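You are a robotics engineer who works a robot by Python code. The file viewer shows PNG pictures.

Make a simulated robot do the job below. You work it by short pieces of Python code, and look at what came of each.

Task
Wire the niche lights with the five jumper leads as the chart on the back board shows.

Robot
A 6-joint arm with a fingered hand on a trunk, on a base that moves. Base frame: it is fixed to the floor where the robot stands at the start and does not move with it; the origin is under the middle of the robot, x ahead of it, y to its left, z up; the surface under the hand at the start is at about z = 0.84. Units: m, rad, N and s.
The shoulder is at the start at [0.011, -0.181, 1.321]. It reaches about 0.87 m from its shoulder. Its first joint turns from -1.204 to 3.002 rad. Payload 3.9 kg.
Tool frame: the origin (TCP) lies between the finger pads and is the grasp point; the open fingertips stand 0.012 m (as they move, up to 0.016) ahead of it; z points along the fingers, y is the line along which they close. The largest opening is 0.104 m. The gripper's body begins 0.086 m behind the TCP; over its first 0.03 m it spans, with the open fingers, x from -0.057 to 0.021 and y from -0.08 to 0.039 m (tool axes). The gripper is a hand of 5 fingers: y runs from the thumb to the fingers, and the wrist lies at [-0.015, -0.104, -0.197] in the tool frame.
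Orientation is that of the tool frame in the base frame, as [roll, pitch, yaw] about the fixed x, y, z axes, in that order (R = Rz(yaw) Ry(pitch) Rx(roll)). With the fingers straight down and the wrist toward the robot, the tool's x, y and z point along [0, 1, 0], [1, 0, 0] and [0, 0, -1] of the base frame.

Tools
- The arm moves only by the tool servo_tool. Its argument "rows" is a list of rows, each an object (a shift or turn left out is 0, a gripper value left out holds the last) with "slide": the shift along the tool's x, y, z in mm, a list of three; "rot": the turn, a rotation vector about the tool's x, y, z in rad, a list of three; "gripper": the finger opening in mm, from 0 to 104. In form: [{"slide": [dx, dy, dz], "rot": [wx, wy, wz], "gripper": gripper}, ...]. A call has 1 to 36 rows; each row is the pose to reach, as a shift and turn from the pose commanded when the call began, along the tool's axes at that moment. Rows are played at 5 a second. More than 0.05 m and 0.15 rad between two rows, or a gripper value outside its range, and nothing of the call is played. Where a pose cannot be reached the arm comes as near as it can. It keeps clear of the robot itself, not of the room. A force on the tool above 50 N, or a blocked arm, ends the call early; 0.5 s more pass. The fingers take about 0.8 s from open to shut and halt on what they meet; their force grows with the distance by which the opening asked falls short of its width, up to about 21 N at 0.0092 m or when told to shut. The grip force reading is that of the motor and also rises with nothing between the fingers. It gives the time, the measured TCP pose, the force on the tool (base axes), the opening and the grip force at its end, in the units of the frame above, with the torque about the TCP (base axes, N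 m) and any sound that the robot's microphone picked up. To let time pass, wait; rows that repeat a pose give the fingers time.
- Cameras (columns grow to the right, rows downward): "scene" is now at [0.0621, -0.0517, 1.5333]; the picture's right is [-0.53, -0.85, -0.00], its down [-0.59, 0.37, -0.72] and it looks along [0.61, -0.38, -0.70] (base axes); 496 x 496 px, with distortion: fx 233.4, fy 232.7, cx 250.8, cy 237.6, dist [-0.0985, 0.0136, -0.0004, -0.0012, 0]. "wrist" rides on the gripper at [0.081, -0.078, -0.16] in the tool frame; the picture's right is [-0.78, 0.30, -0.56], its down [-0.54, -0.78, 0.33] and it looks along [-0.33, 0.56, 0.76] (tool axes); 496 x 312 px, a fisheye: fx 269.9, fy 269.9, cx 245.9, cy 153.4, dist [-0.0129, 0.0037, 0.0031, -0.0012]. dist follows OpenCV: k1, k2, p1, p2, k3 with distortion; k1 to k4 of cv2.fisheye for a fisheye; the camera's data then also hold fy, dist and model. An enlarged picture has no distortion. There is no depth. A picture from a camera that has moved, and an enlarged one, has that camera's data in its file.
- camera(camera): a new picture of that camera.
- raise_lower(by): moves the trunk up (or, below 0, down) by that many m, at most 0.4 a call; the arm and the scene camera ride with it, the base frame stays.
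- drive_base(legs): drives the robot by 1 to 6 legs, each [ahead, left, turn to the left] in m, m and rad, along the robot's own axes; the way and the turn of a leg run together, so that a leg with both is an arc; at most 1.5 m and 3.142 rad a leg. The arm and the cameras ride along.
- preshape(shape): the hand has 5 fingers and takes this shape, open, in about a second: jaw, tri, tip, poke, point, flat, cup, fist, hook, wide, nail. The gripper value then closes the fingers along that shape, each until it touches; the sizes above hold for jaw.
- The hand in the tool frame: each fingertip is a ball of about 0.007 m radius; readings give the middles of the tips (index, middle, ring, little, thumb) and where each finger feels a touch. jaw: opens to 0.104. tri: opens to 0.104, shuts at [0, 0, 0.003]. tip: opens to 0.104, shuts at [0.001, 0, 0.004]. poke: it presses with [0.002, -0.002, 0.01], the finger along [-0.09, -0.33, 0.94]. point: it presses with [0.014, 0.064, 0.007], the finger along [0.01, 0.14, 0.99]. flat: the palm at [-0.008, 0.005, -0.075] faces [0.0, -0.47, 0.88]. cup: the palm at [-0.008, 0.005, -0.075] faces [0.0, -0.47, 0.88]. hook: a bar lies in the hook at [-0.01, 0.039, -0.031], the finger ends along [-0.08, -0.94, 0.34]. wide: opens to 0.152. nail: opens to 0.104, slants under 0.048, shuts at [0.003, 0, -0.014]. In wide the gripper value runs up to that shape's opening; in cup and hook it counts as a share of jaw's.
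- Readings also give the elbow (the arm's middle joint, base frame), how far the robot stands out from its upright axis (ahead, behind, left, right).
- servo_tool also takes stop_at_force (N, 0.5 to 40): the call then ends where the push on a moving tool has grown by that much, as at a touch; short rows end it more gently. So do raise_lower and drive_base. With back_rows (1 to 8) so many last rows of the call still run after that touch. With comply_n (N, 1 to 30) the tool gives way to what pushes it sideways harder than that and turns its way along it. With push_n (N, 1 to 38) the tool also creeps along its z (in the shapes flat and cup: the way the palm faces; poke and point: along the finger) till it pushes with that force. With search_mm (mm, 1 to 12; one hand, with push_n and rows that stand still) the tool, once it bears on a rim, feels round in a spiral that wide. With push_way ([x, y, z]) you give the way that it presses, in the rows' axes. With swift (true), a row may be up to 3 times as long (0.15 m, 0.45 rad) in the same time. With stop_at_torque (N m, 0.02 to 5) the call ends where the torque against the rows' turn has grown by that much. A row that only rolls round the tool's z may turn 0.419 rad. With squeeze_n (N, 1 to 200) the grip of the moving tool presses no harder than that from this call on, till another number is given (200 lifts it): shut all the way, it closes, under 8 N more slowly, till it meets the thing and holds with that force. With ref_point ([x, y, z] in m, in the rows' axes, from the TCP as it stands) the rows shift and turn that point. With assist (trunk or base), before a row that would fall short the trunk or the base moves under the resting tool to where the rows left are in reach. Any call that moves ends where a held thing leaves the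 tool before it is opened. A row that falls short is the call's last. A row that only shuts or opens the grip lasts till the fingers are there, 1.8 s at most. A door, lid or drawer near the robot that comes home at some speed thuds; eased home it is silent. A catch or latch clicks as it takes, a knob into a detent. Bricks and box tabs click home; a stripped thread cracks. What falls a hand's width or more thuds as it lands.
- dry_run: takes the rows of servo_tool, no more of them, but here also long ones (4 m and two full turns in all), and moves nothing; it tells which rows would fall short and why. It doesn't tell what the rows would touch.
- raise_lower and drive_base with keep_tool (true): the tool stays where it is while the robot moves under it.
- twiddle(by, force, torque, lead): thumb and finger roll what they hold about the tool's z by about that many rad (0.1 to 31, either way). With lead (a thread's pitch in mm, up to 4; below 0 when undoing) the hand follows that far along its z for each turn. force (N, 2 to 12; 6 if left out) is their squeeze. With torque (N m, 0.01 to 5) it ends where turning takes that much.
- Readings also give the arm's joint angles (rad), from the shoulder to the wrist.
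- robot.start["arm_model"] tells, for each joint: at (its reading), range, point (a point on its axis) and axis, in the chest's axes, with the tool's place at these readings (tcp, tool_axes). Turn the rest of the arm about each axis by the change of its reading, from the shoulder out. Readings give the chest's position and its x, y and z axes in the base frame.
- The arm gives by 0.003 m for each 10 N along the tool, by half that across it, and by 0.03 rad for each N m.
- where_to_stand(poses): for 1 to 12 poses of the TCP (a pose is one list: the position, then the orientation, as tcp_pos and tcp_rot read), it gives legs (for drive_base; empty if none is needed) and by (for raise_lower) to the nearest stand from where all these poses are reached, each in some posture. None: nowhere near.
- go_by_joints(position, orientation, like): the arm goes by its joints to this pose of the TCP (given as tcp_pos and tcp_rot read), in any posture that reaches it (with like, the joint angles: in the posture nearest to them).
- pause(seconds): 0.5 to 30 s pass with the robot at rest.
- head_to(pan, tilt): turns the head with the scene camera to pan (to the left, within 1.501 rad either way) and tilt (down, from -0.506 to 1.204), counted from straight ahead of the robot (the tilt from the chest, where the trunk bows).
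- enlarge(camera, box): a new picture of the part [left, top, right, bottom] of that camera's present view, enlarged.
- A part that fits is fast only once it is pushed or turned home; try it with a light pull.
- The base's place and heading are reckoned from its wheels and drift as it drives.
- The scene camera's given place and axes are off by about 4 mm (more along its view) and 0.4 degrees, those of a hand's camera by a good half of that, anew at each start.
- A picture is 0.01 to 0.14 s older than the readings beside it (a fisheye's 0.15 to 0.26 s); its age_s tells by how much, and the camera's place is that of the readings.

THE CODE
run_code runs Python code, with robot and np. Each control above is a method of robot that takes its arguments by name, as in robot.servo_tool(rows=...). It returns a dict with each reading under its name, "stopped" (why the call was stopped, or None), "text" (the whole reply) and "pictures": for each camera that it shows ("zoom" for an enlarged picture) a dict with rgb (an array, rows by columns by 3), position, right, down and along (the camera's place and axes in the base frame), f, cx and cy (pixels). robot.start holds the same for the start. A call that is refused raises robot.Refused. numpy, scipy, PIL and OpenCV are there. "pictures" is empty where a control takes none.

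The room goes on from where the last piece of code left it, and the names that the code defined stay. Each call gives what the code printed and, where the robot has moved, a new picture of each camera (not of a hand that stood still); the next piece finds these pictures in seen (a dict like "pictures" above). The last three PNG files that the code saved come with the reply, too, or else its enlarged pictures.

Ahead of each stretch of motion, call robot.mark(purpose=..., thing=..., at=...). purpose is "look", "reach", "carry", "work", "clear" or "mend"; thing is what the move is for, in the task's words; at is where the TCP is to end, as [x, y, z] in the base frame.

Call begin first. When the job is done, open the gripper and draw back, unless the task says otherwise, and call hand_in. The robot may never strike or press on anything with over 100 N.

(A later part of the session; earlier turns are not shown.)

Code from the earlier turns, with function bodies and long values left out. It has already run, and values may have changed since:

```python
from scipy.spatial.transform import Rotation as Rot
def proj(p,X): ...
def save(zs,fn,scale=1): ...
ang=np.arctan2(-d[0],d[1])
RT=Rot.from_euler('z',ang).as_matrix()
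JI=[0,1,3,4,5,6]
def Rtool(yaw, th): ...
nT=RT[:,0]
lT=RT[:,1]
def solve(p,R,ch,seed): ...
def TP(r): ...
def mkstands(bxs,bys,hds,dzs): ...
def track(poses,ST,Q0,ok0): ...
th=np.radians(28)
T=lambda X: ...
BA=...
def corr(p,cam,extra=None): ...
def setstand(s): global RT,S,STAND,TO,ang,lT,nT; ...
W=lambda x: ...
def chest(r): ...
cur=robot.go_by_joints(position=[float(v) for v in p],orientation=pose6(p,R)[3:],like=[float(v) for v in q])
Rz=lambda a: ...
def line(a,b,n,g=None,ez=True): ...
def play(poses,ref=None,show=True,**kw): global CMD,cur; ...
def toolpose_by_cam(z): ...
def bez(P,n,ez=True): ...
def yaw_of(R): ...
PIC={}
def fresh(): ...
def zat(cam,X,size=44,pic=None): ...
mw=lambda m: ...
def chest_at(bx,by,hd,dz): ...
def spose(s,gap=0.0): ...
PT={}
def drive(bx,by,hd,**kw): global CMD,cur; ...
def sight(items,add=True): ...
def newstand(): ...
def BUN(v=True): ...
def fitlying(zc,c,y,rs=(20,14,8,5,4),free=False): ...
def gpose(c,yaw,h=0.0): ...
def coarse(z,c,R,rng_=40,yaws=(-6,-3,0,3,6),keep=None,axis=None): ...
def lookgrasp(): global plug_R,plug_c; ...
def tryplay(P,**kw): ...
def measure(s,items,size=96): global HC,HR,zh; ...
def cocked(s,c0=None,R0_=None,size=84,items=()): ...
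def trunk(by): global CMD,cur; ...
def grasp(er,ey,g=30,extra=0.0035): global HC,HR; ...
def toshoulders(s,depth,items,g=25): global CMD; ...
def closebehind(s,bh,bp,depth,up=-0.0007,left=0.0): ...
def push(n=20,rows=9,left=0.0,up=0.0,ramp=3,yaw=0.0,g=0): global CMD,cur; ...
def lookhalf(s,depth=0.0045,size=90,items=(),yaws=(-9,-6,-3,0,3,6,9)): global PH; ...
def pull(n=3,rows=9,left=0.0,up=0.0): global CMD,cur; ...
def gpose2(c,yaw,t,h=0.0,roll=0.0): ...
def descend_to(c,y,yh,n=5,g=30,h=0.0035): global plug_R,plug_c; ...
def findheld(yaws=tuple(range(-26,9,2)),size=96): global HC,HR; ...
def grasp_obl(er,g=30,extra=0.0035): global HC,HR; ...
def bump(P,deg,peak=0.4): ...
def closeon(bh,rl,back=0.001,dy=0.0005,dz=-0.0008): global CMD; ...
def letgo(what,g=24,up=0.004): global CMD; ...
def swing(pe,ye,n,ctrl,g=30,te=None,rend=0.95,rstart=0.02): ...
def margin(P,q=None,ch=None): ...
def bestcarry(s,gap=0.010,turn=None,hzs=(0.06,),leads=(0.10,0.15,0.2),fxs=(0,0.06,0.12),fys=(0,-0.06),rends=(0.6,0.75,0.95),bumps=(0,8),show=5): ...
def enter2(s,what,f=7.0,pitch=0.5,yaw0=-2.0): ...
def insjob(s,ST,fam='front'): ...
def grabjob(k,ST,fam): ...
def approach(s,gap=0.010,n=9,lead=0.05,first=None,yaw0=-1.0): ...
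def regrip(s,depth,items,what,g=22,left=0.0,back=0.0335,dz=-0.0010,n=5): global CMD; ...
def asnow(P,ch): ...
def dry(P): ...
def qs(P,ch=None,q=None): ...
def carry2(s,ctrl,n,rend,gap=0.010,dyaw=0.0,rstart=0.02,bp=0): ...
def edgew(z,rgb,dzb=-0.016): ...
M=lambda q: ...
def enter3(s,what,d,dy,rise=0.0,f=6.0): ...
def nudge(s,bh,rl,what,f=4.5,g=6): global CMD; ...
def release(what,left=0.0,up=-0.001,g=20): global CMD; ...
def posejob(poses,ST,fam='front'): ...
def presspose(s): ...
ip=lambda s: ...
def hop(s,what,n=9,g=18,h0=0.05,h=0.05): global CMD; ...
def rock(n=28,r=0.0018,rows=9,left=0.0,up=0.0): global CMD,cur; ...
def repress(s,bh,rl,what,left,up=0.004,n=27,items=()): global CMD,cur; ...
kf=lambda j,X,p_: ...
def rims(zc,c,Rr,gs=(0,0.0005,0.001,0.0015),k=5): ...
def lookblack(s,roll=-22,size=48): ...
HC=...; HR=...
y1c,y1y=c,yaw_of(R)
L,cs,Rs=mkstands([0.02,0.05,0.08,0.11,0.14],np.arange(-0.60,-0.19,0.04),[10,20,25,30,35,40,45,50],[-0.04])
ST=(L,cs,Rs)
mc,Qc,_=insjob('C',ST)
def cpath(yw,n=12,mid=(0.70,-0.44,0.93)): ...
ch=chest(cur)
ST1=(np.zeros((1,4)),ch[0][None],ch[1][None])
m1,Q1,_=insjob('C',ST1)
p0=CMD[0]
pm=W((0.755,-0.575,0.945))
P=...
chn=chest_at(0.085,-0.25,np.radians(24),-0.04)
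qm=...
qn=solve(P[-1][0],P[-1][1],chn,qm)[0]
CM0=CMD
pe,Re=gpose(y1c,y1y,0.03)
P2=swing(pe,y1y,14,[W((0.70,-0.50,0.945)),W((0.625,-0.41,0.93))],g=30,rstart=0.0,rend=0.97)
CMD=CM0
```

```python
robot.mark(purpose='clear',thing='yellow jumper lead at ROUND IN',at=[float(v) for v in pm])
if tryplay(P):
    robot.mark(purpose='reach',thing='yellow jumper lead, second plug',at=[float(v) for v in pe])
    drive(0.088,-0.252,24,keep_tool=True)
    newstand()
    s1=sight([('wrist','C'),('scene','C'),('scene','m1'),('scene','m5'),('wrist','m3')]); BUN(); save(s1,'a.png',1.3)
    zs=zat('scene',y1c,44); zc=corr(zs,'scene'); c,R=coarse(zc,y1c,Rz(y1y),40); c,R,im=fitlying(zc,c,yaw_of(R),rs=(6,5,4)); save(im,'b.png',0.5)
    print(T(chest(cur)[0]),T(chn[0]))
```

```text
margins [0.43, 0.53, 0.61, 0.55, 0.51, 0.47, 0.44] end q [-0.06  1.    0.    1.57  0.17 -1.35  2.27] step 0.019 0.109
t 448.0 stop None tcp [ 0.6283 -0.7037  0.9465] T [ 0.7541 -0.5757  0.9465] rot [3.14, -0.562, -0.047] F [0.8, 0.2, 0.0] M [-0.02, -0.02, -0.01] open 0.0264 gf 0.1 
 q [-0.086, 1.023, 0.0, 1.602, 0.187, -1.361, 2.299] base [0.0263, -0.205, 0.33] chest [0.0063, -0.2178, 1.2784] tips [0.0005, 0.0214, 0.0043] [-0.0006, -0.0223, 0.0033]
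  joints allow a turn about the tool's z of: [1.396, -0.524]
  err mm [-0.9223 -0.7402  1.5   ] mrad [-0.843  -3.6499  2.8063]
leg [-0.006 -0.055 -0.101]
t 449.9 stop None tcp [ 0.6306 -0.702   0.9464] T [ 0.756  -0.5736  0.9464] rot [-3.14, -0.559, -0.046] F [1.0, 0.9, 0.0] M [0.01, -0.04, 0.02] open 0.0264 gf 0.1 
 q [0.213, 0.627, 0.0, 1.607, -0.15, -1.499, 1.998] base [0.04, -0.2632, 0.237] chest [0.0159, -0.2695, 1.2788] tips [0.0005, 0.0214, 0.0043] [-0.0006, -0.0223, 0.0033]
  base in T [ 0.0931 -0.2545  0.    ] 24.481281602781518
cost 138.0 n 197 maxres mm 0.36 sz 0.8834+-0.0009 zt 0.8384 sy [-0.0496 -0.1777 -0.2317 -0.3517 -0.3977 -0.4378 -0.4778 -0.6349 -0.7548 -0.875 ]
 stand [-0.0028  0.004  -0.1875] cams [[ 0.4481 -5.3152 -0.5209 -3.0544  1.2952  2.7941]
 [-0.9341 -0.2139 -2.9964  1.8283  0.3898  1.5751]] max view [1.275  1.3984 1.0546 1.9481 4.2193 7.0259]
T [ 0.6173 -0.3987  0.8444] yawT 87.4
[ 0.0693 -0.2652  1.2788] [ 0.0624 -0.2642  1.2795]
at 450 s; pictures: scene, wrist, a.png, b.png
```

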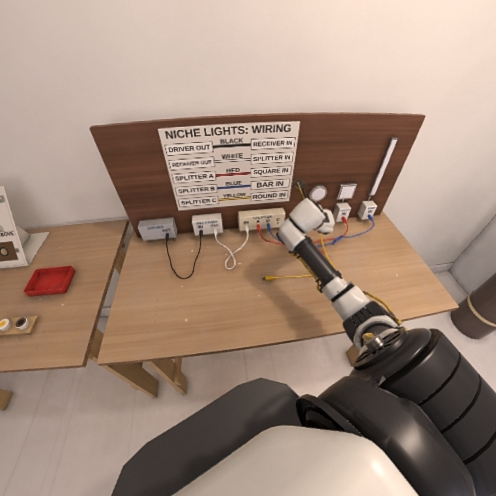

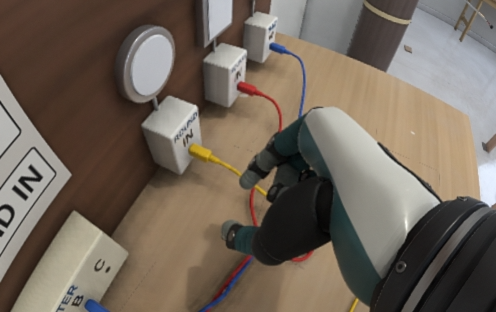

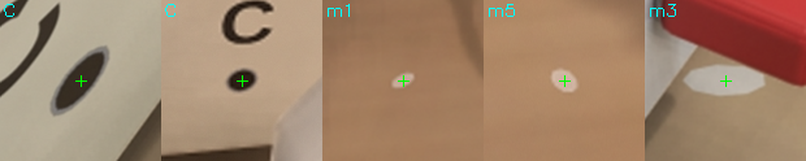

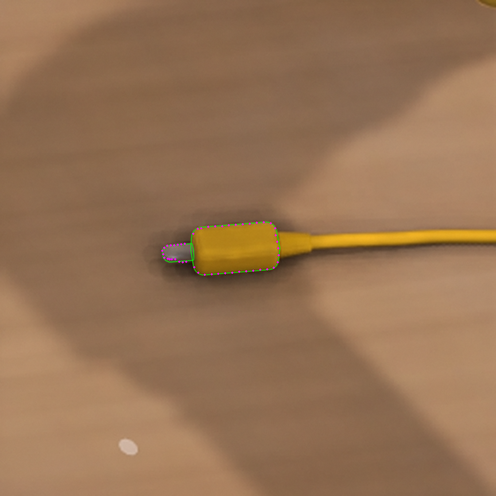

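```python
y1c,y1y=c,yaw_of(R); plug_c,plug_R=c,R
fresh(); CMD=toolpose_by_cam(PIC['wrist'])
pe,Re=gpose(y1c,y1y,0.0035)
P2=swing(pe,y1y,17,[W((0.69,-0.49,0.945)),pe+[0,0,0.08],pe+[0,0,0.03]],g=30,rstart=0.0,rend=0.85)
print(margin(P2)); print(np.c_[np.array([T(p[0]) for p in P2]).round(3),qs(P2)])
robot.mark(purpose='reach',thing='yellow jumper lead, second plug',at=[float(v) for v in pe])
if margin(P2)[0]>0.05 and tryplay(P2): er,ey=lookgrasp()
```

```text
(np.float64(0.40600598522711273), np.float64(0.14350930051674826))
[[ 0.748 -0.567  0.947  0.18   0.64   1.64  -0.12  -1.48   1.99 ]
 [ 0.738 -0.554  0.946  0.13   0.65   1.7   -0.1   -1.47   1.97 ]
 [ 0.726 -0.538  0.945  0.08   0.65   1.78  -0.08  -1.46   1.94 ]
 [ 0.712 -0.52   0.944  0.02   0.66   1.86  -0.06  -1.44   1.9  ]
 [ 0.696 -0.5    0.941 -0.04   0.66   1.93  -0.03  -1.41   1.85 ]
 [ 0.68  -0.48   0.937 -0.1    0.67   2.    -0.    -1.37   1.8  ]
 [ 0.665 -0.461  0.932 -0.16   0.68   2.06   0.03  -1.31   1.73 ]
 [ 0.651 -0.444  0.925 -0.21   0.69   2.09   0.07  -1.23   1.65 ]
 [ 0.64  -0.43   0.917 -0.25   0.71   2.11   0.13  -1.15   1.56 ]
 [ 0.632 -0.42   0.907 -0.29   0.74   2.11   0.19  -1.05   1.47 ]
 [ 0.626 -0.412  0.897 -0.32   0.77   2.09   0.28  -0.94   1.37 ]
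 [ 0.622 -0.408  0.887 -0.34   0.8    2.06   0.38  -0.86   1.25 ]
 [ 0.62  -0.406  0.878 -0.33   0.83   2.03   0.5   -0.79   1.1  ]
 [ 0.619 -0.405  0.87  -0.33   0.81   2.     0.53  -0.78   1.04 ]
 [ 0.619 -0.404  0.863 -0.32   0.78   1.99   0.53  -0.77   1.01 ]
 [ 0.619 -0.404  0.859 -0.31   0.77   1.98   0.53  -0.77   0.99 ]
 [ 0.619 -0.404  0.855 -0.31   0.76   1.97   0.53  -0.77   0.98 ]]
margins [0.53, 0.53, 0.54, 0.56, 0.58, 0.51, 0.46, 0.42, 0.41, 0.41, 0.43, 0.45, 0.49, 0.51, 0.52, 0.54, 0.54] end q [-0.31  0.76  0.    1.97  0.53 -0.77  0.98] step 0.026 0.131
t 453.5 stop None tcp [ 0.529  -0.5096  0.855 ] T [ 0.6182 -0.4055  0.855 ] rot [3.14, -0.487, 1.333] F [0.0, 0.4, 0.5] M [0.0, -0.02, -0.02] open 0.0288 gf 0.1 
 q [-0.311, 0.745, 0.0, 1.988, 0.503, -0.791, 0.995] base [0.04, -0.2631, 0.238] chest [0.0147, -0.2698, 1.2786] tips [0.0005, 0.0214, 0.0043] [-0.0001, -0.0228, 0.0025]
  joints allow a turn about the tool's z of: [1.396, -0.524]
  err mm [-0.8773 -1.1381 -0.3   ] mrad [-1.7578 -1.324  -5.2312]
plug T [ 0.6174 -0.399   0.844 ] yawT 87.8 in tool [ 0.1302 -0.6018 12.5903] to go fwd,left,up [ 0.4838 -1.3982 -2.3367] yaw err 0.5631615845494337 roll,pitch [-0.5109  1.1153]
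at 454 s; pictures: scene, wrist, a.png
```

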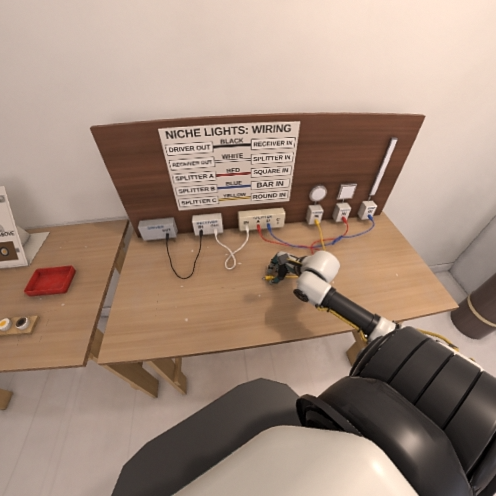

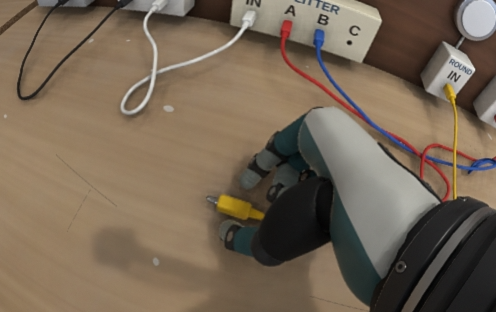

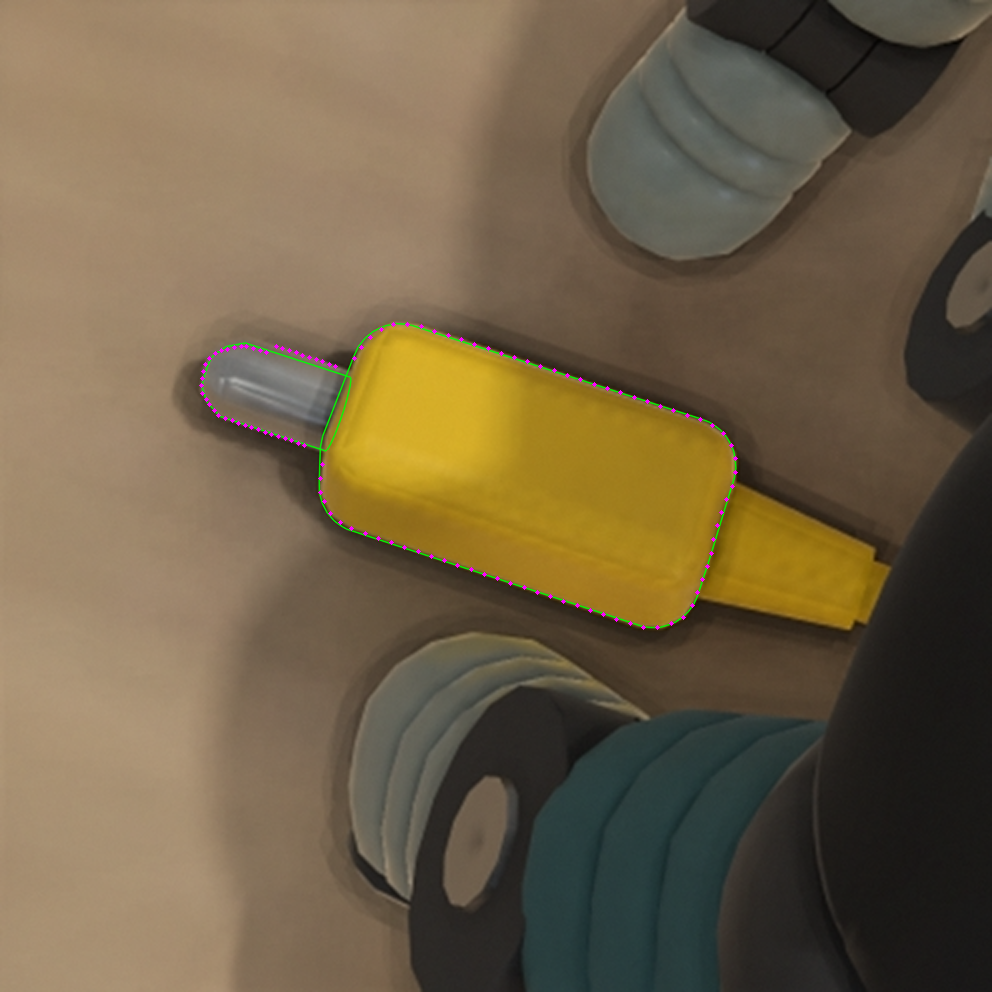

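```python
ok=grasp(er,ey,extra=0.004); print(ok)
fresh(); CMD=toolpose_by_cam(PIC['wrist'])
P=carry2('C',lambda p0,pe:[p0+[0,0,0.06],W((0.70,-0.46,0.94)),pe-0.04*nT+[0,0,0.008]],18,0.8,gap=0.013,dyaw=np.radians(1.0),rstart=0.06)
print(margin(P),dry(P)); print(np.c_[np.array([T(p[0]) for p in P]).round(3),qs(P)])
```

```text
t 455.2 stop stopped in row 5: the force on the tool changed by as much as was asked; the commanded pose now lies on the row's line, as far along as the tool got tcp [ 0.5309 -0.5084  0.8529] T [ 0.6198 -0.4039  0.8529] rot [-3.141, -0.487, 1.332] F [0.3, -0.5, 1.7] M [0.06, 0.03, -0.04] open 0.0296 gf 0.0 
 q [-0.298, 0.731, 0.0, 1.974, 0.506, -0.792, 0.977] base [0.04, -0.2631, 0.238] chest [0.0146, -0.2697, 1.2786] tips [0.0005, 0.0214, 0.0043] [0.0017, -0.0229, 0.004]
  touch: [[-0.0044, 0.0224, 0.0114], -, -, -, [-0.005, -0.024, 0.0116]] | joints allow a turn about the tool's z of: [1.396, -0.524] | stopped in row 5: the force on the tool changed by as much as was asked; the commanded pose now lies on the row's line, as far along as the tool got
  err mm [-0.6532 -0.0242  3.1   ] mrad [-1.6648  0.605  -5.2069]
t 456.2 stop None tcp [ 0.5295 -0.5093  0.8535] T [ 0.6186 -0.4051  0.8535] rot [-3.141, -0.487, 1.332] F [-1.5, -0.2, 2.7] M [-0.03, 0.03, 0.0] open 0.0033 gf 6.3 
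 q [-0.298, 0.735, 0.0, 1.976, 0.508, -0.792, 0.979] base [0.04, -0.2631, 0.238] chest [0.0141, -0.2688, 1.2783] tips [0.0003, 0.0101, 0.0048] [0.0011, -0.0152, 0.0035]
  touch: [[0.0013, 0.0042, 0.0048], -, -, -, [-0.0026, -0.0137, 0.0109]] | joints allow a turn about the tool's z of: [1.396, -0.524]
  err mm [-1.2077 -1.1452  0.3   ] mrad [0. 0. 0.]
held c [ 1.0387 -1.2813  9.4724] tip [20.5717 -2.017  19.5678] roll,pitch,yaw deg [-0.9341 -0.668   1.9165]
True
(np.float64(0.4626669063776605), np.float64(0.1595155474365073)) every row is in reach
[[ 0.618 -0.404  0.858 -0.31   0.77   1.98   0.53  -0.77   1.   ]
 [ 0.619 -0.405  0.866 -0.32   0.8    1.99   0.53  -0.78   1.02 ]
 [ 0.623 -0.407  0.875 -0.32   0.78   2.02   0.43  -0.82   1.15 ]
 [ 0.628 -0.411  0.884 -0.3    0.75   2.04   0.33  -0.9    1.28 ]
 [ 0.637 -0.416  0.894 -0.27   0.71   2.05   0.23  -1.     1.38 ]
 [ 0.648 -0.423  0.902 -0.2    0.65   2.04   0.14  -1.11   1.46 ]
 [ 0.662 -0.431  0.909 -0.13   0.58   2.01   0.04  -1.22   1.52 ]
 [ 0.679 -0.44   0.913 -0.03   0.5    1.95  -0.06  -1.32   1.57 ]
 [ 0.697 -0.449  0.914  0.06   0.43   1.86  -0.17  -1.39   1.63 ]
 [ 0.715 -0.457  0.914  0.16   0.38   1.74  -0.28  -1.45   1.71 ]
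 [ 0.733 -0.464  0.911  0.26   0.33   1.6   -0.37  -1.49   1.8  ]
 [ 0.749 -0.469  0.908  0.36   0.3    1.45  -0.45  -1.52   1.9  ]
 [ 0.764 -0.473  0.903  0.46   0.27   1.29  -0.52  -1.54   2.01 ]
 [ 0.776 -0.476  0.899  0.51   0.27   1.2   -0.53  -1.52   2.05 ]
 [ 0.786 -0.478  0.896  0.54   0.27   1.14  -0.53  -1.48   2.06 ]
 [ 0.794 -0.479  0.894  0.57   0.27   1.08  -0.53  -1.46   2.06 ]
 [ 0.8   -0.479  0.892  0.59   0.27   1.04  -0.54  -1.44   2.07 ]
 [ 0.804 -0.479  0.891  0.6    0.27   1.02  -0.54  -1.42   2.08 ]]
at 456 s; pictures: scene, wrist, b.png
```

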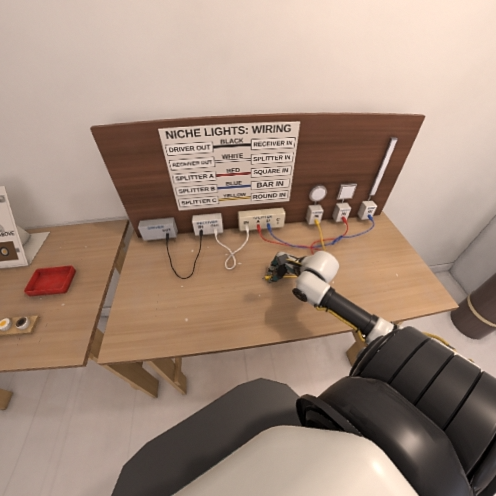

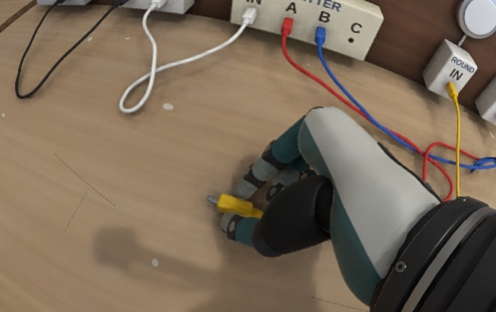

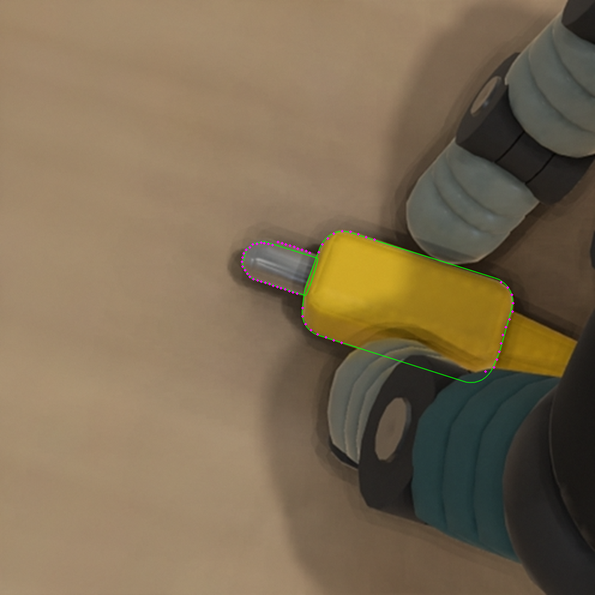

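```python
p0,R0c=CMD
play([(p0+[0,0,0.0010],R0c,0),(p0+[0,0,0.0010],R0c,0)])
tp=np.array(cur['fingertips']); print('sep',np.linalg.norm(tp[0]-tp[4]))
findheld(tuple(range(-14,15,2)))
```

```text
t 457.9 stop None tcp [ 0.5298 -0.5083  0.8523] T [ 0.6187 -0.404   0.8523] rot [3.14, -0.487, 1.333] F [0.0, 0.6, -0.3] M [-0.03, -0.01, -0.01] open 0.0057 gf 9.6 
 q [-0.302, 0.733, 0.0, 1.976, 0.506, -0.791, 0.979] base [0.04, -0.2631, 0.238] chest [0.0146, -0.2695, 1.2783] tips [0.0008, 0.0088, 0.0042] [-0.0002, -0.0126, 0.0027]
  touch: [[0.0009, 0.0046, 0.0041], -, -, -, [0.0009, -0.0074, 0.0033]] | joints allow a turn about the tool's z of: [1.396, -0.524]
  err mm [ 0.8874  0.1827 -1.271 ] mrad [-1.4797 -1.7093 -2.0598]
sep 0.021475800334329803
held c [ 1.1806 -1.1159  8.3513] roll,pitch,yaw deg [-0.1641 -0.8382  5.3459]
at 458 s; pictures: scene, wrist, a.png
```

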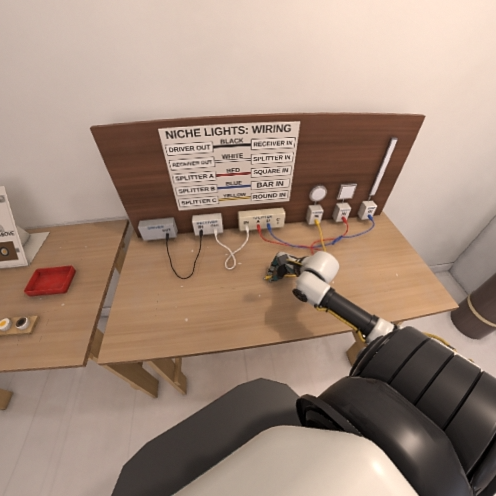

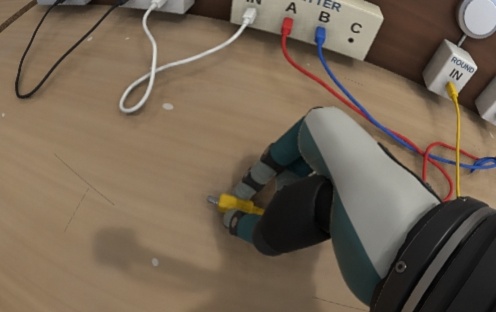

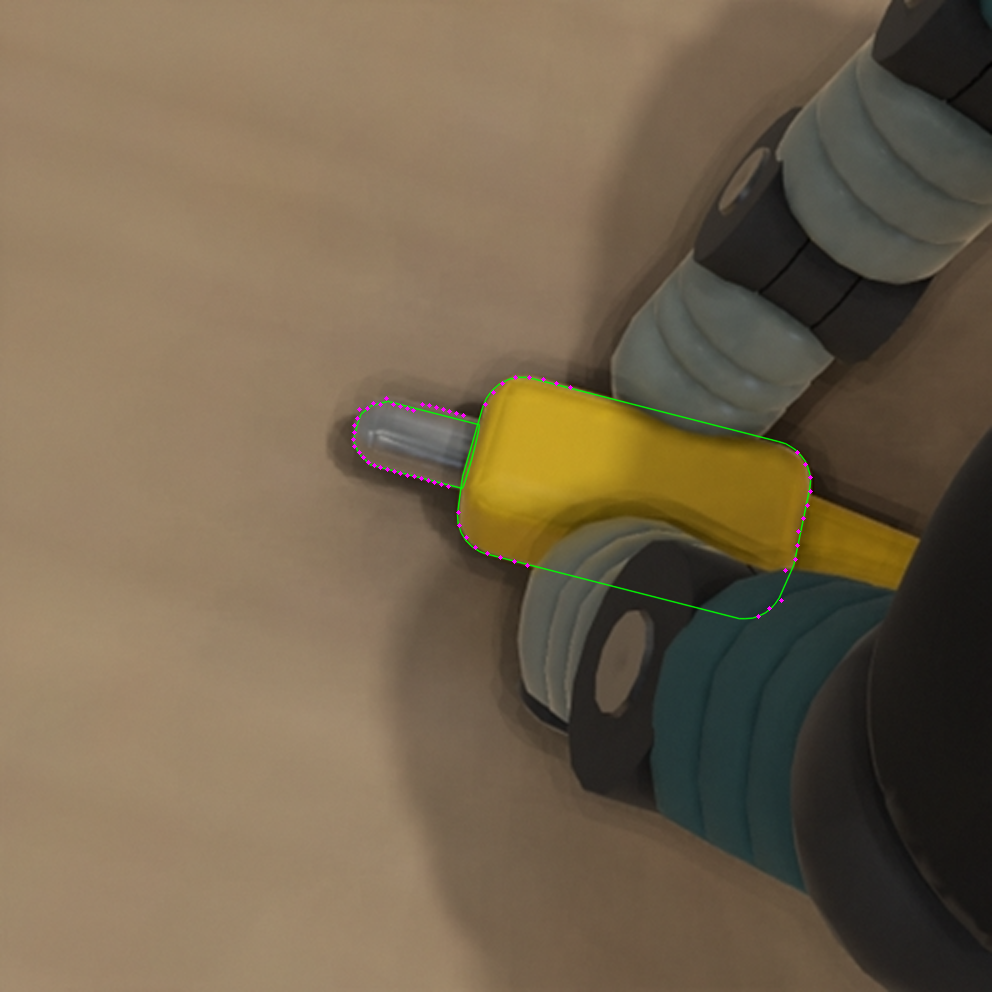

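```python
fresh(); CMD=toolpose_by_cam(PIC['wrist'])
P=carry2('C',lambda p0,pe:[p0+[0,0,0.06],W((0.70,-0.46,0.945)),pe-0.04*nT+[0,0,0.008]],18,0.8,gap=0.011,dyaw=np.radians(4.0),rstart=0.06)
P=[(p-np.array([0,0,0.0015*(i+1)/len(P)]),R_,g) for i,(p,R_,g) in enumerate(P)]
print(margin(P),dry(P))
robot.mark(purpose='carry',thing='yellow jumper lead, second plug, to SPLITTER C',at=[float(v) for v in P[-1][0]])
if tryplay(P):
    findheld(tuple(range(-14,15,2)))
    d,ax=measure('C',['m3'])
    for n in ['m2','m3']: print(n,np.round(proj(PIC['wrist'],mw(n))))
```

```text
(np.float64(0.4468509212769429), np.float64(0.17090173245544582)) every row is in reach
margins [0.54, 0.53, 0.5, 0.48, 0.46, 0.47, 0.51, 0.57, 0.6, 0.54, 0.5, 0.47, 0.45, 0.48, 0.51, 0.54, 0.56, 0.58] end q [ 0.64  0.26  0.    0.95 -0.56 -1.43  2.13] step 0.02 0.163
Traceback (most recent call last):
  File "code235", line 6, in <module>
    if tryplay(P):
       ~~~~~~~^^^
  File "code58", line 14, in tryplay
    if 'every row is in reach' in dr: play(P,**kw); return True
                                      ~~~~^^^^^^^^
  File "code29", line 18, in play
    cur=robot.servo_tool(rows=rows_of(poses,ref),**kw)
Refused: row 7 steps farther than a row can; nothing moved
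at 458 s; pictures: scene, wrist
```

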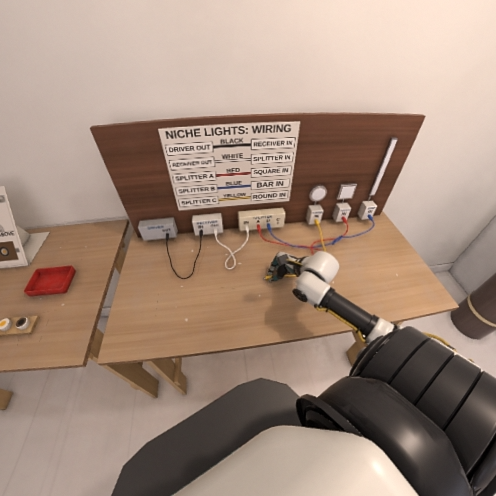

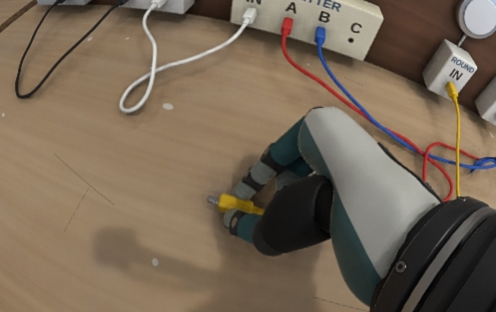

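```python
P=carry2('C',lambda p0,pe:[p0+[0,0,0.06],W((0.70,-0.46,0.945)),pe-0.04*nT+[0,0,0.008]],21,0.8,gap=0.011,dyaw=np.radians(4.0),rstart=0.06)
P=[(p-np.array([0,0,0.0015*(i+1)/len(P)]),R_,g) for i,(p,R_,g) in enumerate(P)]
robot.mark(purpose='carry',thing='yellow jumper lead, second plug, to SPLITTER C',at=[float(v) for v in P[-1][0]])
if tryplay(P):
    findheld(tuple(range(-14,15,2)))
    d,ax=measure('C',['m3'])
    for n in ['m2','m3']: print(n,np.round(proj(PIC['wrist'],mw(n))))
```

```text
margins [0.54, 0.53, 0.51, 0.49, 0.47, 0.46, 0.47, 0.5, 0.55, 0.62, 0.57, 0.53, 0.49, 0.47, 0.45, 0.46, 0.5, 0.52, 0.55, 0.56, 0.58] end q [ 0.64  0.26  0.    0.95 -0.56 -1.43  2.13] step 0.017 0.14
t 462.6 stop None tcp [ 0.7033 -0.615   0.8888] T [ 0.8091 -0.4765  0.8888] rot [-3.136, -0.485, -0.254] F [-1.0, -0.5, -0.5] M [0.0, 0.04, 0.01] open 0.0051 gf 9.6 
 q [0.637, 0.25, 0.0, 0.972, -0.569, -1.447, 2.119] base [0.04, -0.2631, 0.238] chest [0.0174, -0.2682, 1.2786] tips [0.0008, 0.0088, 0.0042] [0.0021, -0.0123, 0.0034]
  touch: [[-0.0001, 0.0038, 0.0043], -, -, -, [0.0022, -0.0079, 0.0031]] | joints allow a turn about the tool's z of: [1.047, -3.84]
  err mm [2.6069 2.0696 0.0634] mrad [5.1828 3.347  5.9341]
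held c [ 2.1259 -1.0824  8.5421] roll,pitch,yaw deg [-1.4469 -3.9677 -0.6357]
cost 142.9 n 198 maxres mm 0.35 sz 0.8835+-0.0008 zt 0.8385 sy [-0.0497 -0.1777 -0.2317 -0.3516 -0.3977 -0.4377 -0.4777 -0.6347 -0.7547 -0.8748]
 stand [-0.0037  0.0033 -0.1879] cams [[ 0.6778 -5.2671 -0.4751 -3.0509  1.2168  2.6662]
 [-0.9359 -0.1458 -3.0385  1.9593  0.4505  1.4188]] max view [1.2674 1.3941 1.0814 1.9956 4.1931 7.0627]
held c [ 2.1316 -1.0977  8.535 ] tip [22.3747 -1.089  17.15  ] roll,pitch,yaw deg [-2.2001 -4.9465 -0.0229]
hole - tip (ahead,left,up) mm [ 7.4997 -2.5551 -0.7404] plug axis yaw,pitch-up deg [-3.6888  4.7714]
m2 [201. 260.]
m3 [262.  34.]
at 463 s; pictures: scene, wrist, a.png
```

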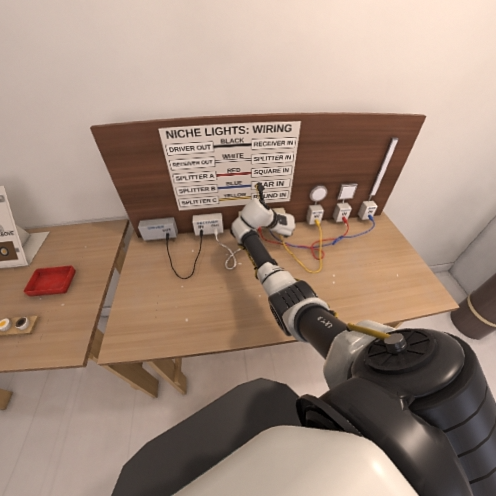

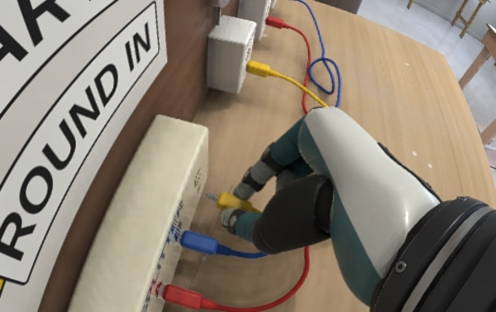

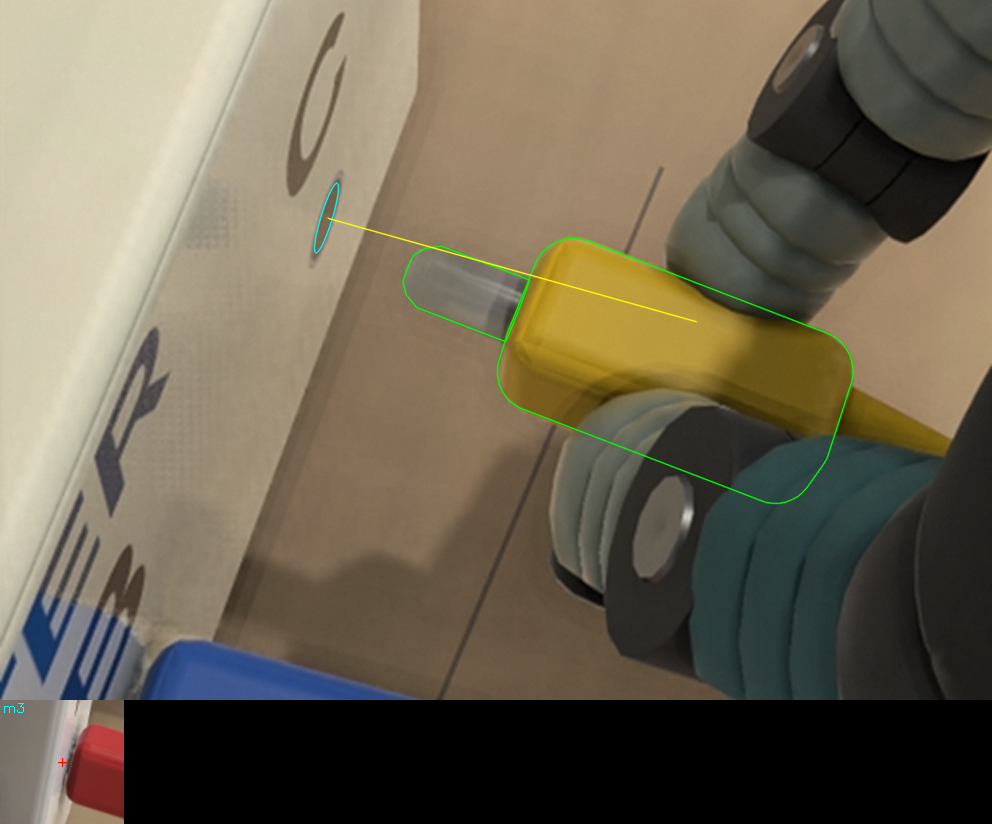

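```python
what='yellow jumper lead into SPLITTER C'
fresh(); CMD=toolpose_by_cam(PIC['wrist']); p0,R0c=CMD
tipt=HC+0.022*HR[:,0]; tip=p0+R0c@tipt
Rn=Rot.from_rotvec(lT*np.radians(1.5)).as_matrix()@Rz(np.radians(1.0))@R0c
pe=tip+RT@(d+np.array([-0.0028,0.0002,0.0006]))-Rn@tipt
robot.mark(purpose='work',thing=what,at=[float(v) for v in pe+0.007*nT])
play(line(CMD,(pe,Rn),3,0,False))
d,ax=measure('C',['m3'])
```

```text
t 463.9 stop None tcp [ 0.7074 -0.617   0.8903] T [ 0.8144 -0.4765  0.8903] rot [-3.141, -0.464, -0.24] F [0.2, 0.2, 1.0] M [-0.04, 0.03, 0.0] open 0.0058 gf 9.9 
 q [0.663, 0.257, 0.0, 0.934, -0.559, -1.436, 2.091] base [0.04, -0.2631, 0.238] chest [0.0174, -0.2683, 1.2786] tips [0.0008, 0.0088, 0.0042] [0.0013, -0.0128, 0.0032]
  touch: [[0.0008, 0.0042, 0.004], -, -, -, [0.0008, -0.0079, 0.0033]] | joints allow a turn about the tool's z of: [0.873, -3.665]
  err mm [1.1941 1.9312 0.33  ] mrad [-2.4295 -5.1    -5.078 ]
cost 145.2 n 199 maxres mm 0.35 sz 0.8836+-0.0008 zt 0.8386 sy [-0.0497 -0.1777 -0.2317 -0.3516 -0.3976 -0.4377 -0.4777 -0.6347 -0.7546 -0.8747]
 stand [-0.0042  0.0031 -0.188 ] cams [[ 0.7869 -5.2561 -0.5216 -3.0572  1.1368  2.5897]
 [-0.9405 -0.1362 -3.0936  2.0028  0.4709  1.3193]] max view [1.2615 1.3969 1.0856 2.0136 4.1712 7.0787]
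held c [ 1.9968 -1.4027  7.9683] tip [22.43   -2.3265 16.0695] roll,pitch,yaw deg [-3.8312 -6.3675  2.4214]
hole - tip (ahead,left,up) mm [ 2.8378 -0.88   -0.4477] plug axis yaw,pitch-up deg [-0.4618  4.9481]
at 464 s; pictures: scene, wrist, a.png
```

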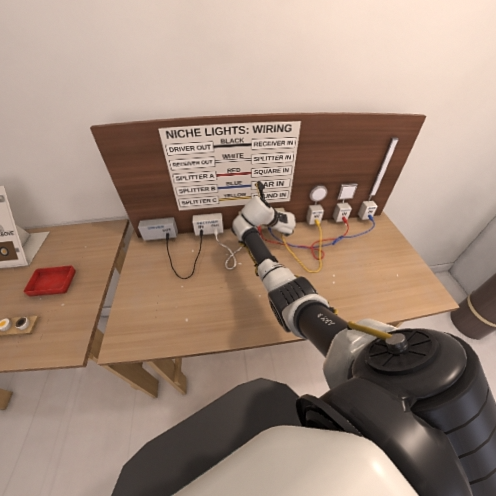

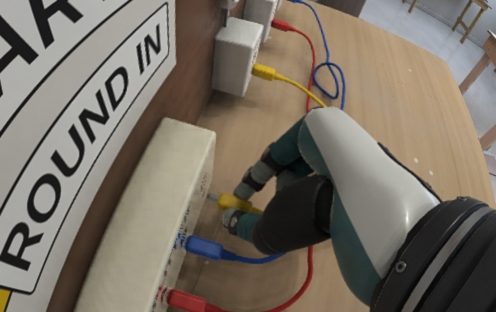

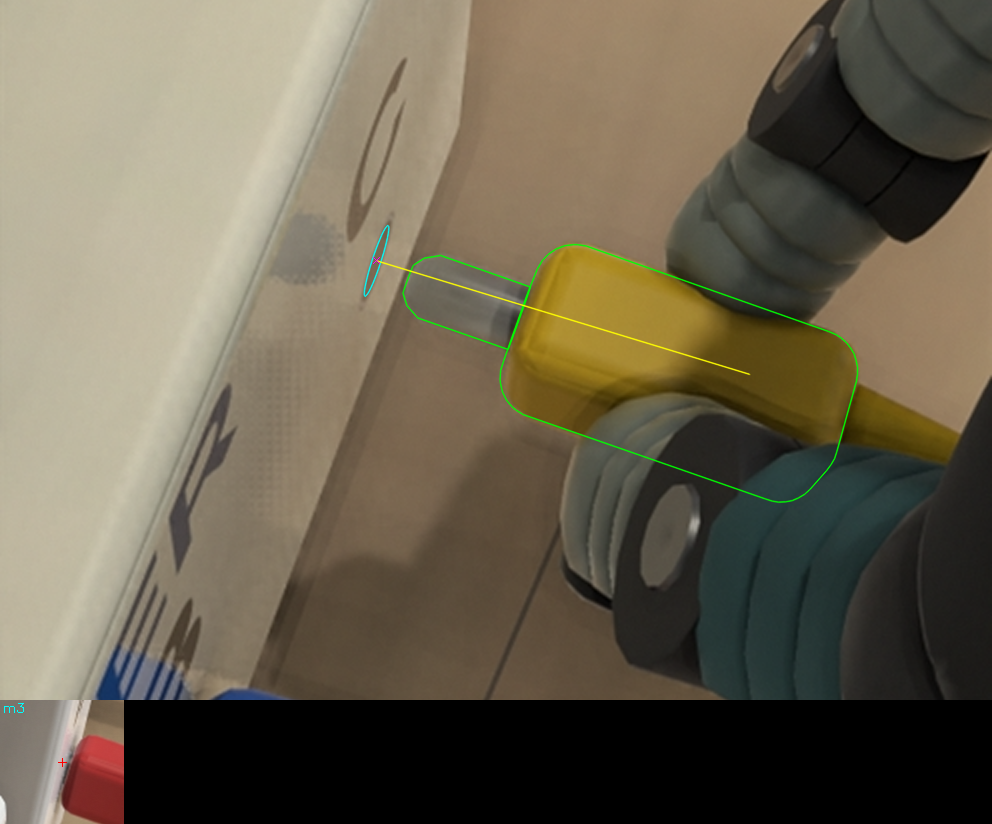

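```python
fresh(); CMD=toolpose_by_cam(PIC['wrist']); p0,R0c=CMD
tipt=HC+0.022*HR[:,0]; tip=p0+R0c@tipt
Rn=Rz(np.radians(-1.2))@R0c
P=[(tip+RT@np.array([x,-0.0008,0.0001])-Rn@tipt,Rn,0) for x in [0.0003]+list(np.arange(0.001,0.0135,0.001))]
robot.mark(purpose='work',thing=what,at=[float(v) for v in P[-1][0]])
pb=TP(cur)[0]; play(P,stop_at_force=5.5); print('moved',RT.T@(TP(cur)[0]-pb)*1000,'F',RT.T@cur['wrist_force'])
r=cocked('C')
```

```text
t 466.8 stop stopped in row 12: the force on the tool changed by as much as was asked; the commanded pose now lies on the row's line, as far along as the tool got tcp [ 0.7146 -0.6201  0.8908] T [ 0.8226 -0.4779  0.8908] rot [-3.14, -0.462, -0.256] F [-2.7, -0.9, 1.1] M [0.02, -0.06, 0.01] open 0.0038 gf 21.3 
 q [0.71, 0.255, 0.0, 0.852, -0.571, -1.415, 2.117] base [0.04, -0.2631, 0.238] chest [0.0162, -0.2692, 1.2784] tips [0.0019, 0.008, 0.004] [0.0007, -0.0116, 0.0023]
  touch: [[0.0004, 0.0047, 0.0044], -, -, -, [0.0007, -0.0074, 0.0032]] | joints allow a turn about the tool's z of: [0.698, -3.491] | stopped in row 12: the force on the tool changed by as much as was asked; the commanded pose now lies on the row's line, as far along as the tool got
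  err mm [-3.8248  0.6604  2.136 ] mrad [0.147  0.8418 4.1848]
moved [ 7.6525 -1.6999  0.5   ] F [-2.4843 -1.3887  1.1   ]
in tool [ 0.8372 -0.9311  8.3634] [-2.2059 -6.4184  4.4383] axis yaw,pitch [0.5125 4.8094] centre - hole (T) mm [-18.15     0.6443  -1.9024]
at 467 s; pictures: scene, wrist, a.png
```

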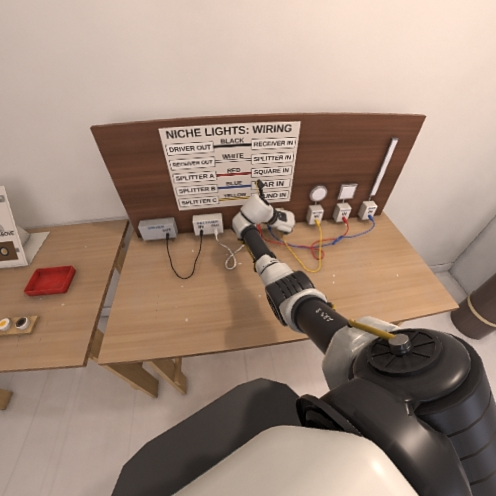

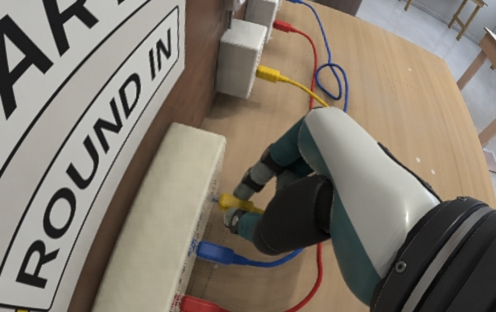

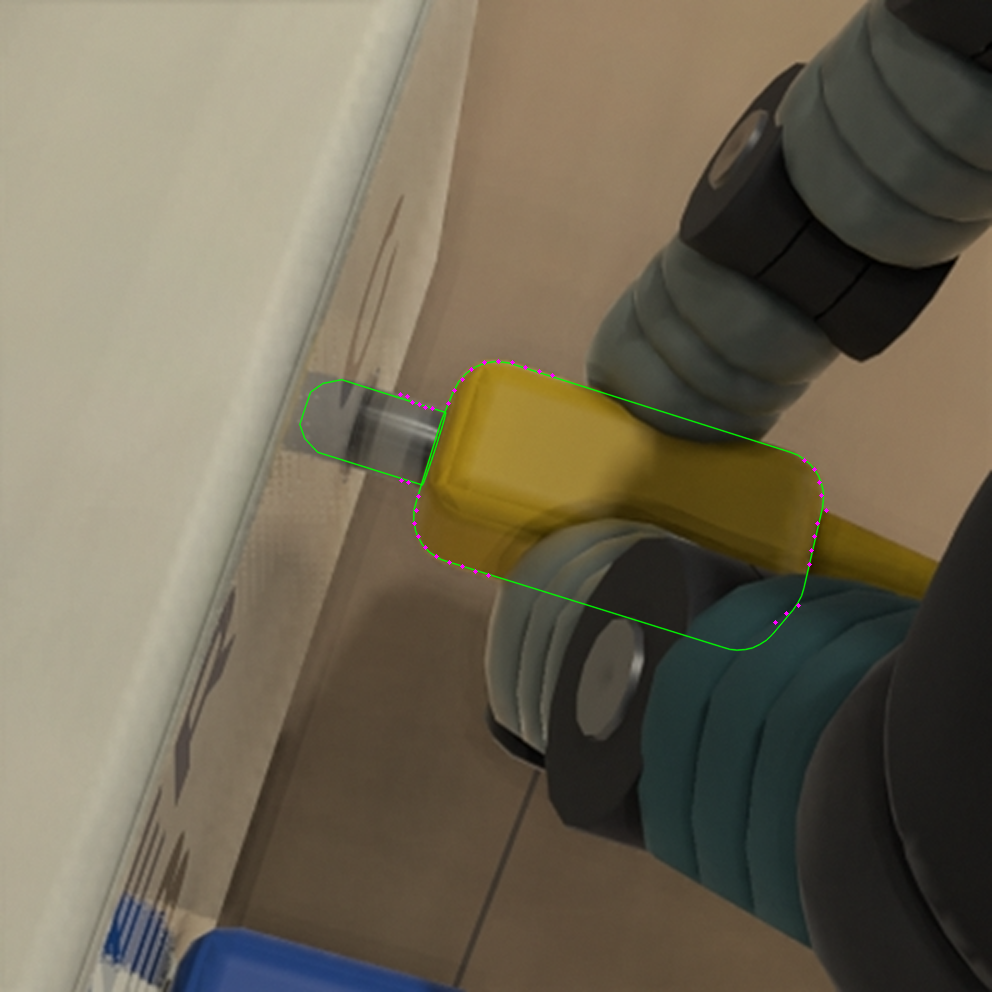

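```python
res=regrip('C',0.0035,(),what,g=20)
if res: bh,rl=res
```

```text
margins [0.58, 0.62, 0.66, 0.66, 0.61, 0.55] end q [ 0.36  0.27  0.    1.18 -0.74 -1.15  2.45] step 0.006 0.113
t 469.8 stop None tcp [ 0.6932 -0.6171  0.8887] T [ 0.801  -0.479   0.8887] rot [3.138, -0.879, -0.189] F [1.0, -0.3, -0.6] M [-0.01, -0.04, -0.01] open 0.0212 gf 0.1 
 q [0.361, 0.258, 0.0, 1.196, -0.754, -1.166, 2.443] base [0.04, -0.2631, 0.238] chest [0.0162, -0.2693, 1.2784] tips [-0.0001, 0.0171, 0.0038] [-0.0001, -0.0178, 0.0028]
  joints allow a turn about the tool's z of: [1.047, -1.745]
  err mm [ 0.1066 -0.0709  2.5712] mrad [-2.3038 -6.3342 -3.7804]
plug centre - hole [-18.6189  -0.1306   0.1358] yaw,pitch [-1.4462  1.9808] 
 relief - hole [-37.6015   0.3487  -0.521 ] balls - hole [-39.2965  -1.4057   0.6399] by reading [-41.0505  -0.9353  -0.1134]
at 470 s; pictures: scene, wrist, a.png
```

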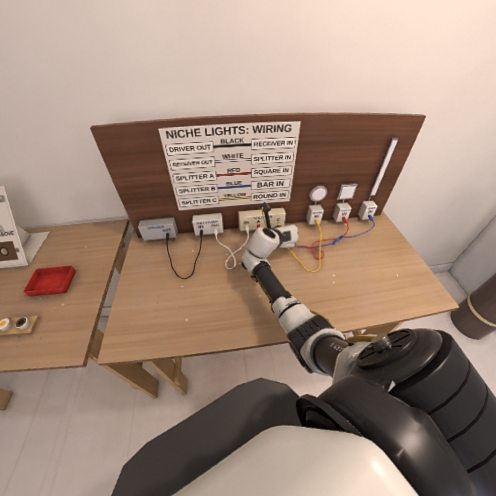

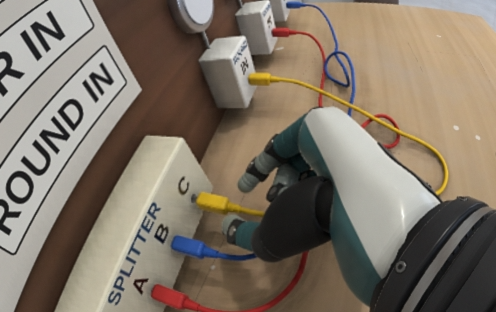

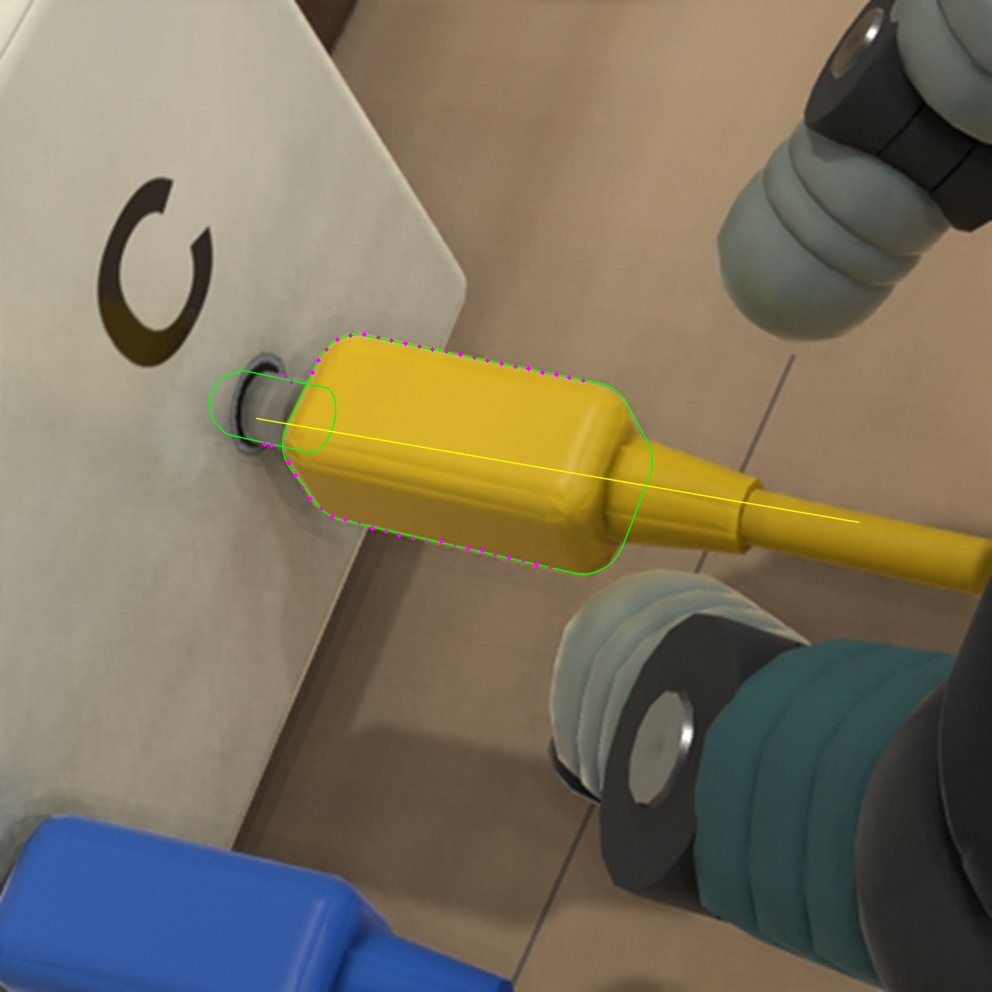

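```python
ok=closeon(bh,rl,dy=0.0002,dz=-0.0009)
tp=np.array(cur['fingertips']); sep=np.linalg.norm(tp[0]-tp[4]); print(ok,sep)
FF=0.003
if 0.0115<sep<0.0185:
    robot.mark(purpose='work',thing=what,at=[float(v) for v in CMD[0]+0.007*nT])
    sn=push(27,10,left=FF,up=0.0025,ramp=6); print('snap',sn)
    bh,rl=lookhalf('C',0.009 if sn else 0.003)
```

```text
shift [ 0.6949  1.9544 -2.0609]
t 471.7 stop None tcp [ 0.6944 -0.614   0.886 ] T [ 0.8016 -0.4757  0.886 ] rot [3.138, -0.879, -0.189] F [-0.8, -1.1, 0.6] M [-0.02, 0.01, 0.02] open 0.0065 gf 5.0 
 q [0.365, 0.253, 0.0, 1.185, -0.761, -1.161, 2.45] base [0.04, -0.2631, 0.238] chest [0.016, -0.2693, 1.2784] tips [0.0015, 0.0049, 0.0034] [-0.0001, -0.0074, 0.002]
  mean force: [-0.44, -0.11, 0.48] | touch: [[-0.0008, 0.0009, 0.0067], -, -, -, [-0.0027, -0.003, 0.0048]] | joints allow a turn about the tool's z of: [1.047, -1.745]
  err mm [0.3217 2.6261 0.3028] mrad [-0.308  -3.5429 -0.1379]
True 0.012482387592123551
t 474.3 stop None tcp [ 0.703  -0.617   0.8919] T [ 0.8106 -0.477   0.8919] rot [3.125, -0.873, -0.191] F [-25.3, 2.2, 8.5] M [-0.05, 0.07, -0.12] open 0.0 gf 21.2 
 q [0.424, 0.251, 0.0, 1.107, -0.771, -1.15, 2.454] base [0.0399, -0.2631, 0.237] chest [0.0085, -0.2676, 1.2786] tips [0.0019, 0.0038, 0.0043] [0.0001, -0.0044, 0.0005]
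  mean force: [-24.2, 1.25, 6.2] | touch: [[0.0017, 0.0042, 0.0089], -, -, -, [0.0004, -0.0033, 0.0073]] | joints allow a turn about the tool's z of: [1.047, -1.745] | heard: snap
moved [ 9.0091 -1.34    5.9   ] F [-25.2654  -2.5667   8.5   ]
snap True
plug centre - hole [-12.9004   0.9389  -0.5962] yaw,pitch [0.4164 1.1977] 
 relief - hole [-31.8957   0.8009  -0.9933] balls - hole [-29.7616   1.8208   3.2104] by reading [-31.4347   0.9113   4.4908]
at 474 s; pictures: scene, wrist, a.png
```

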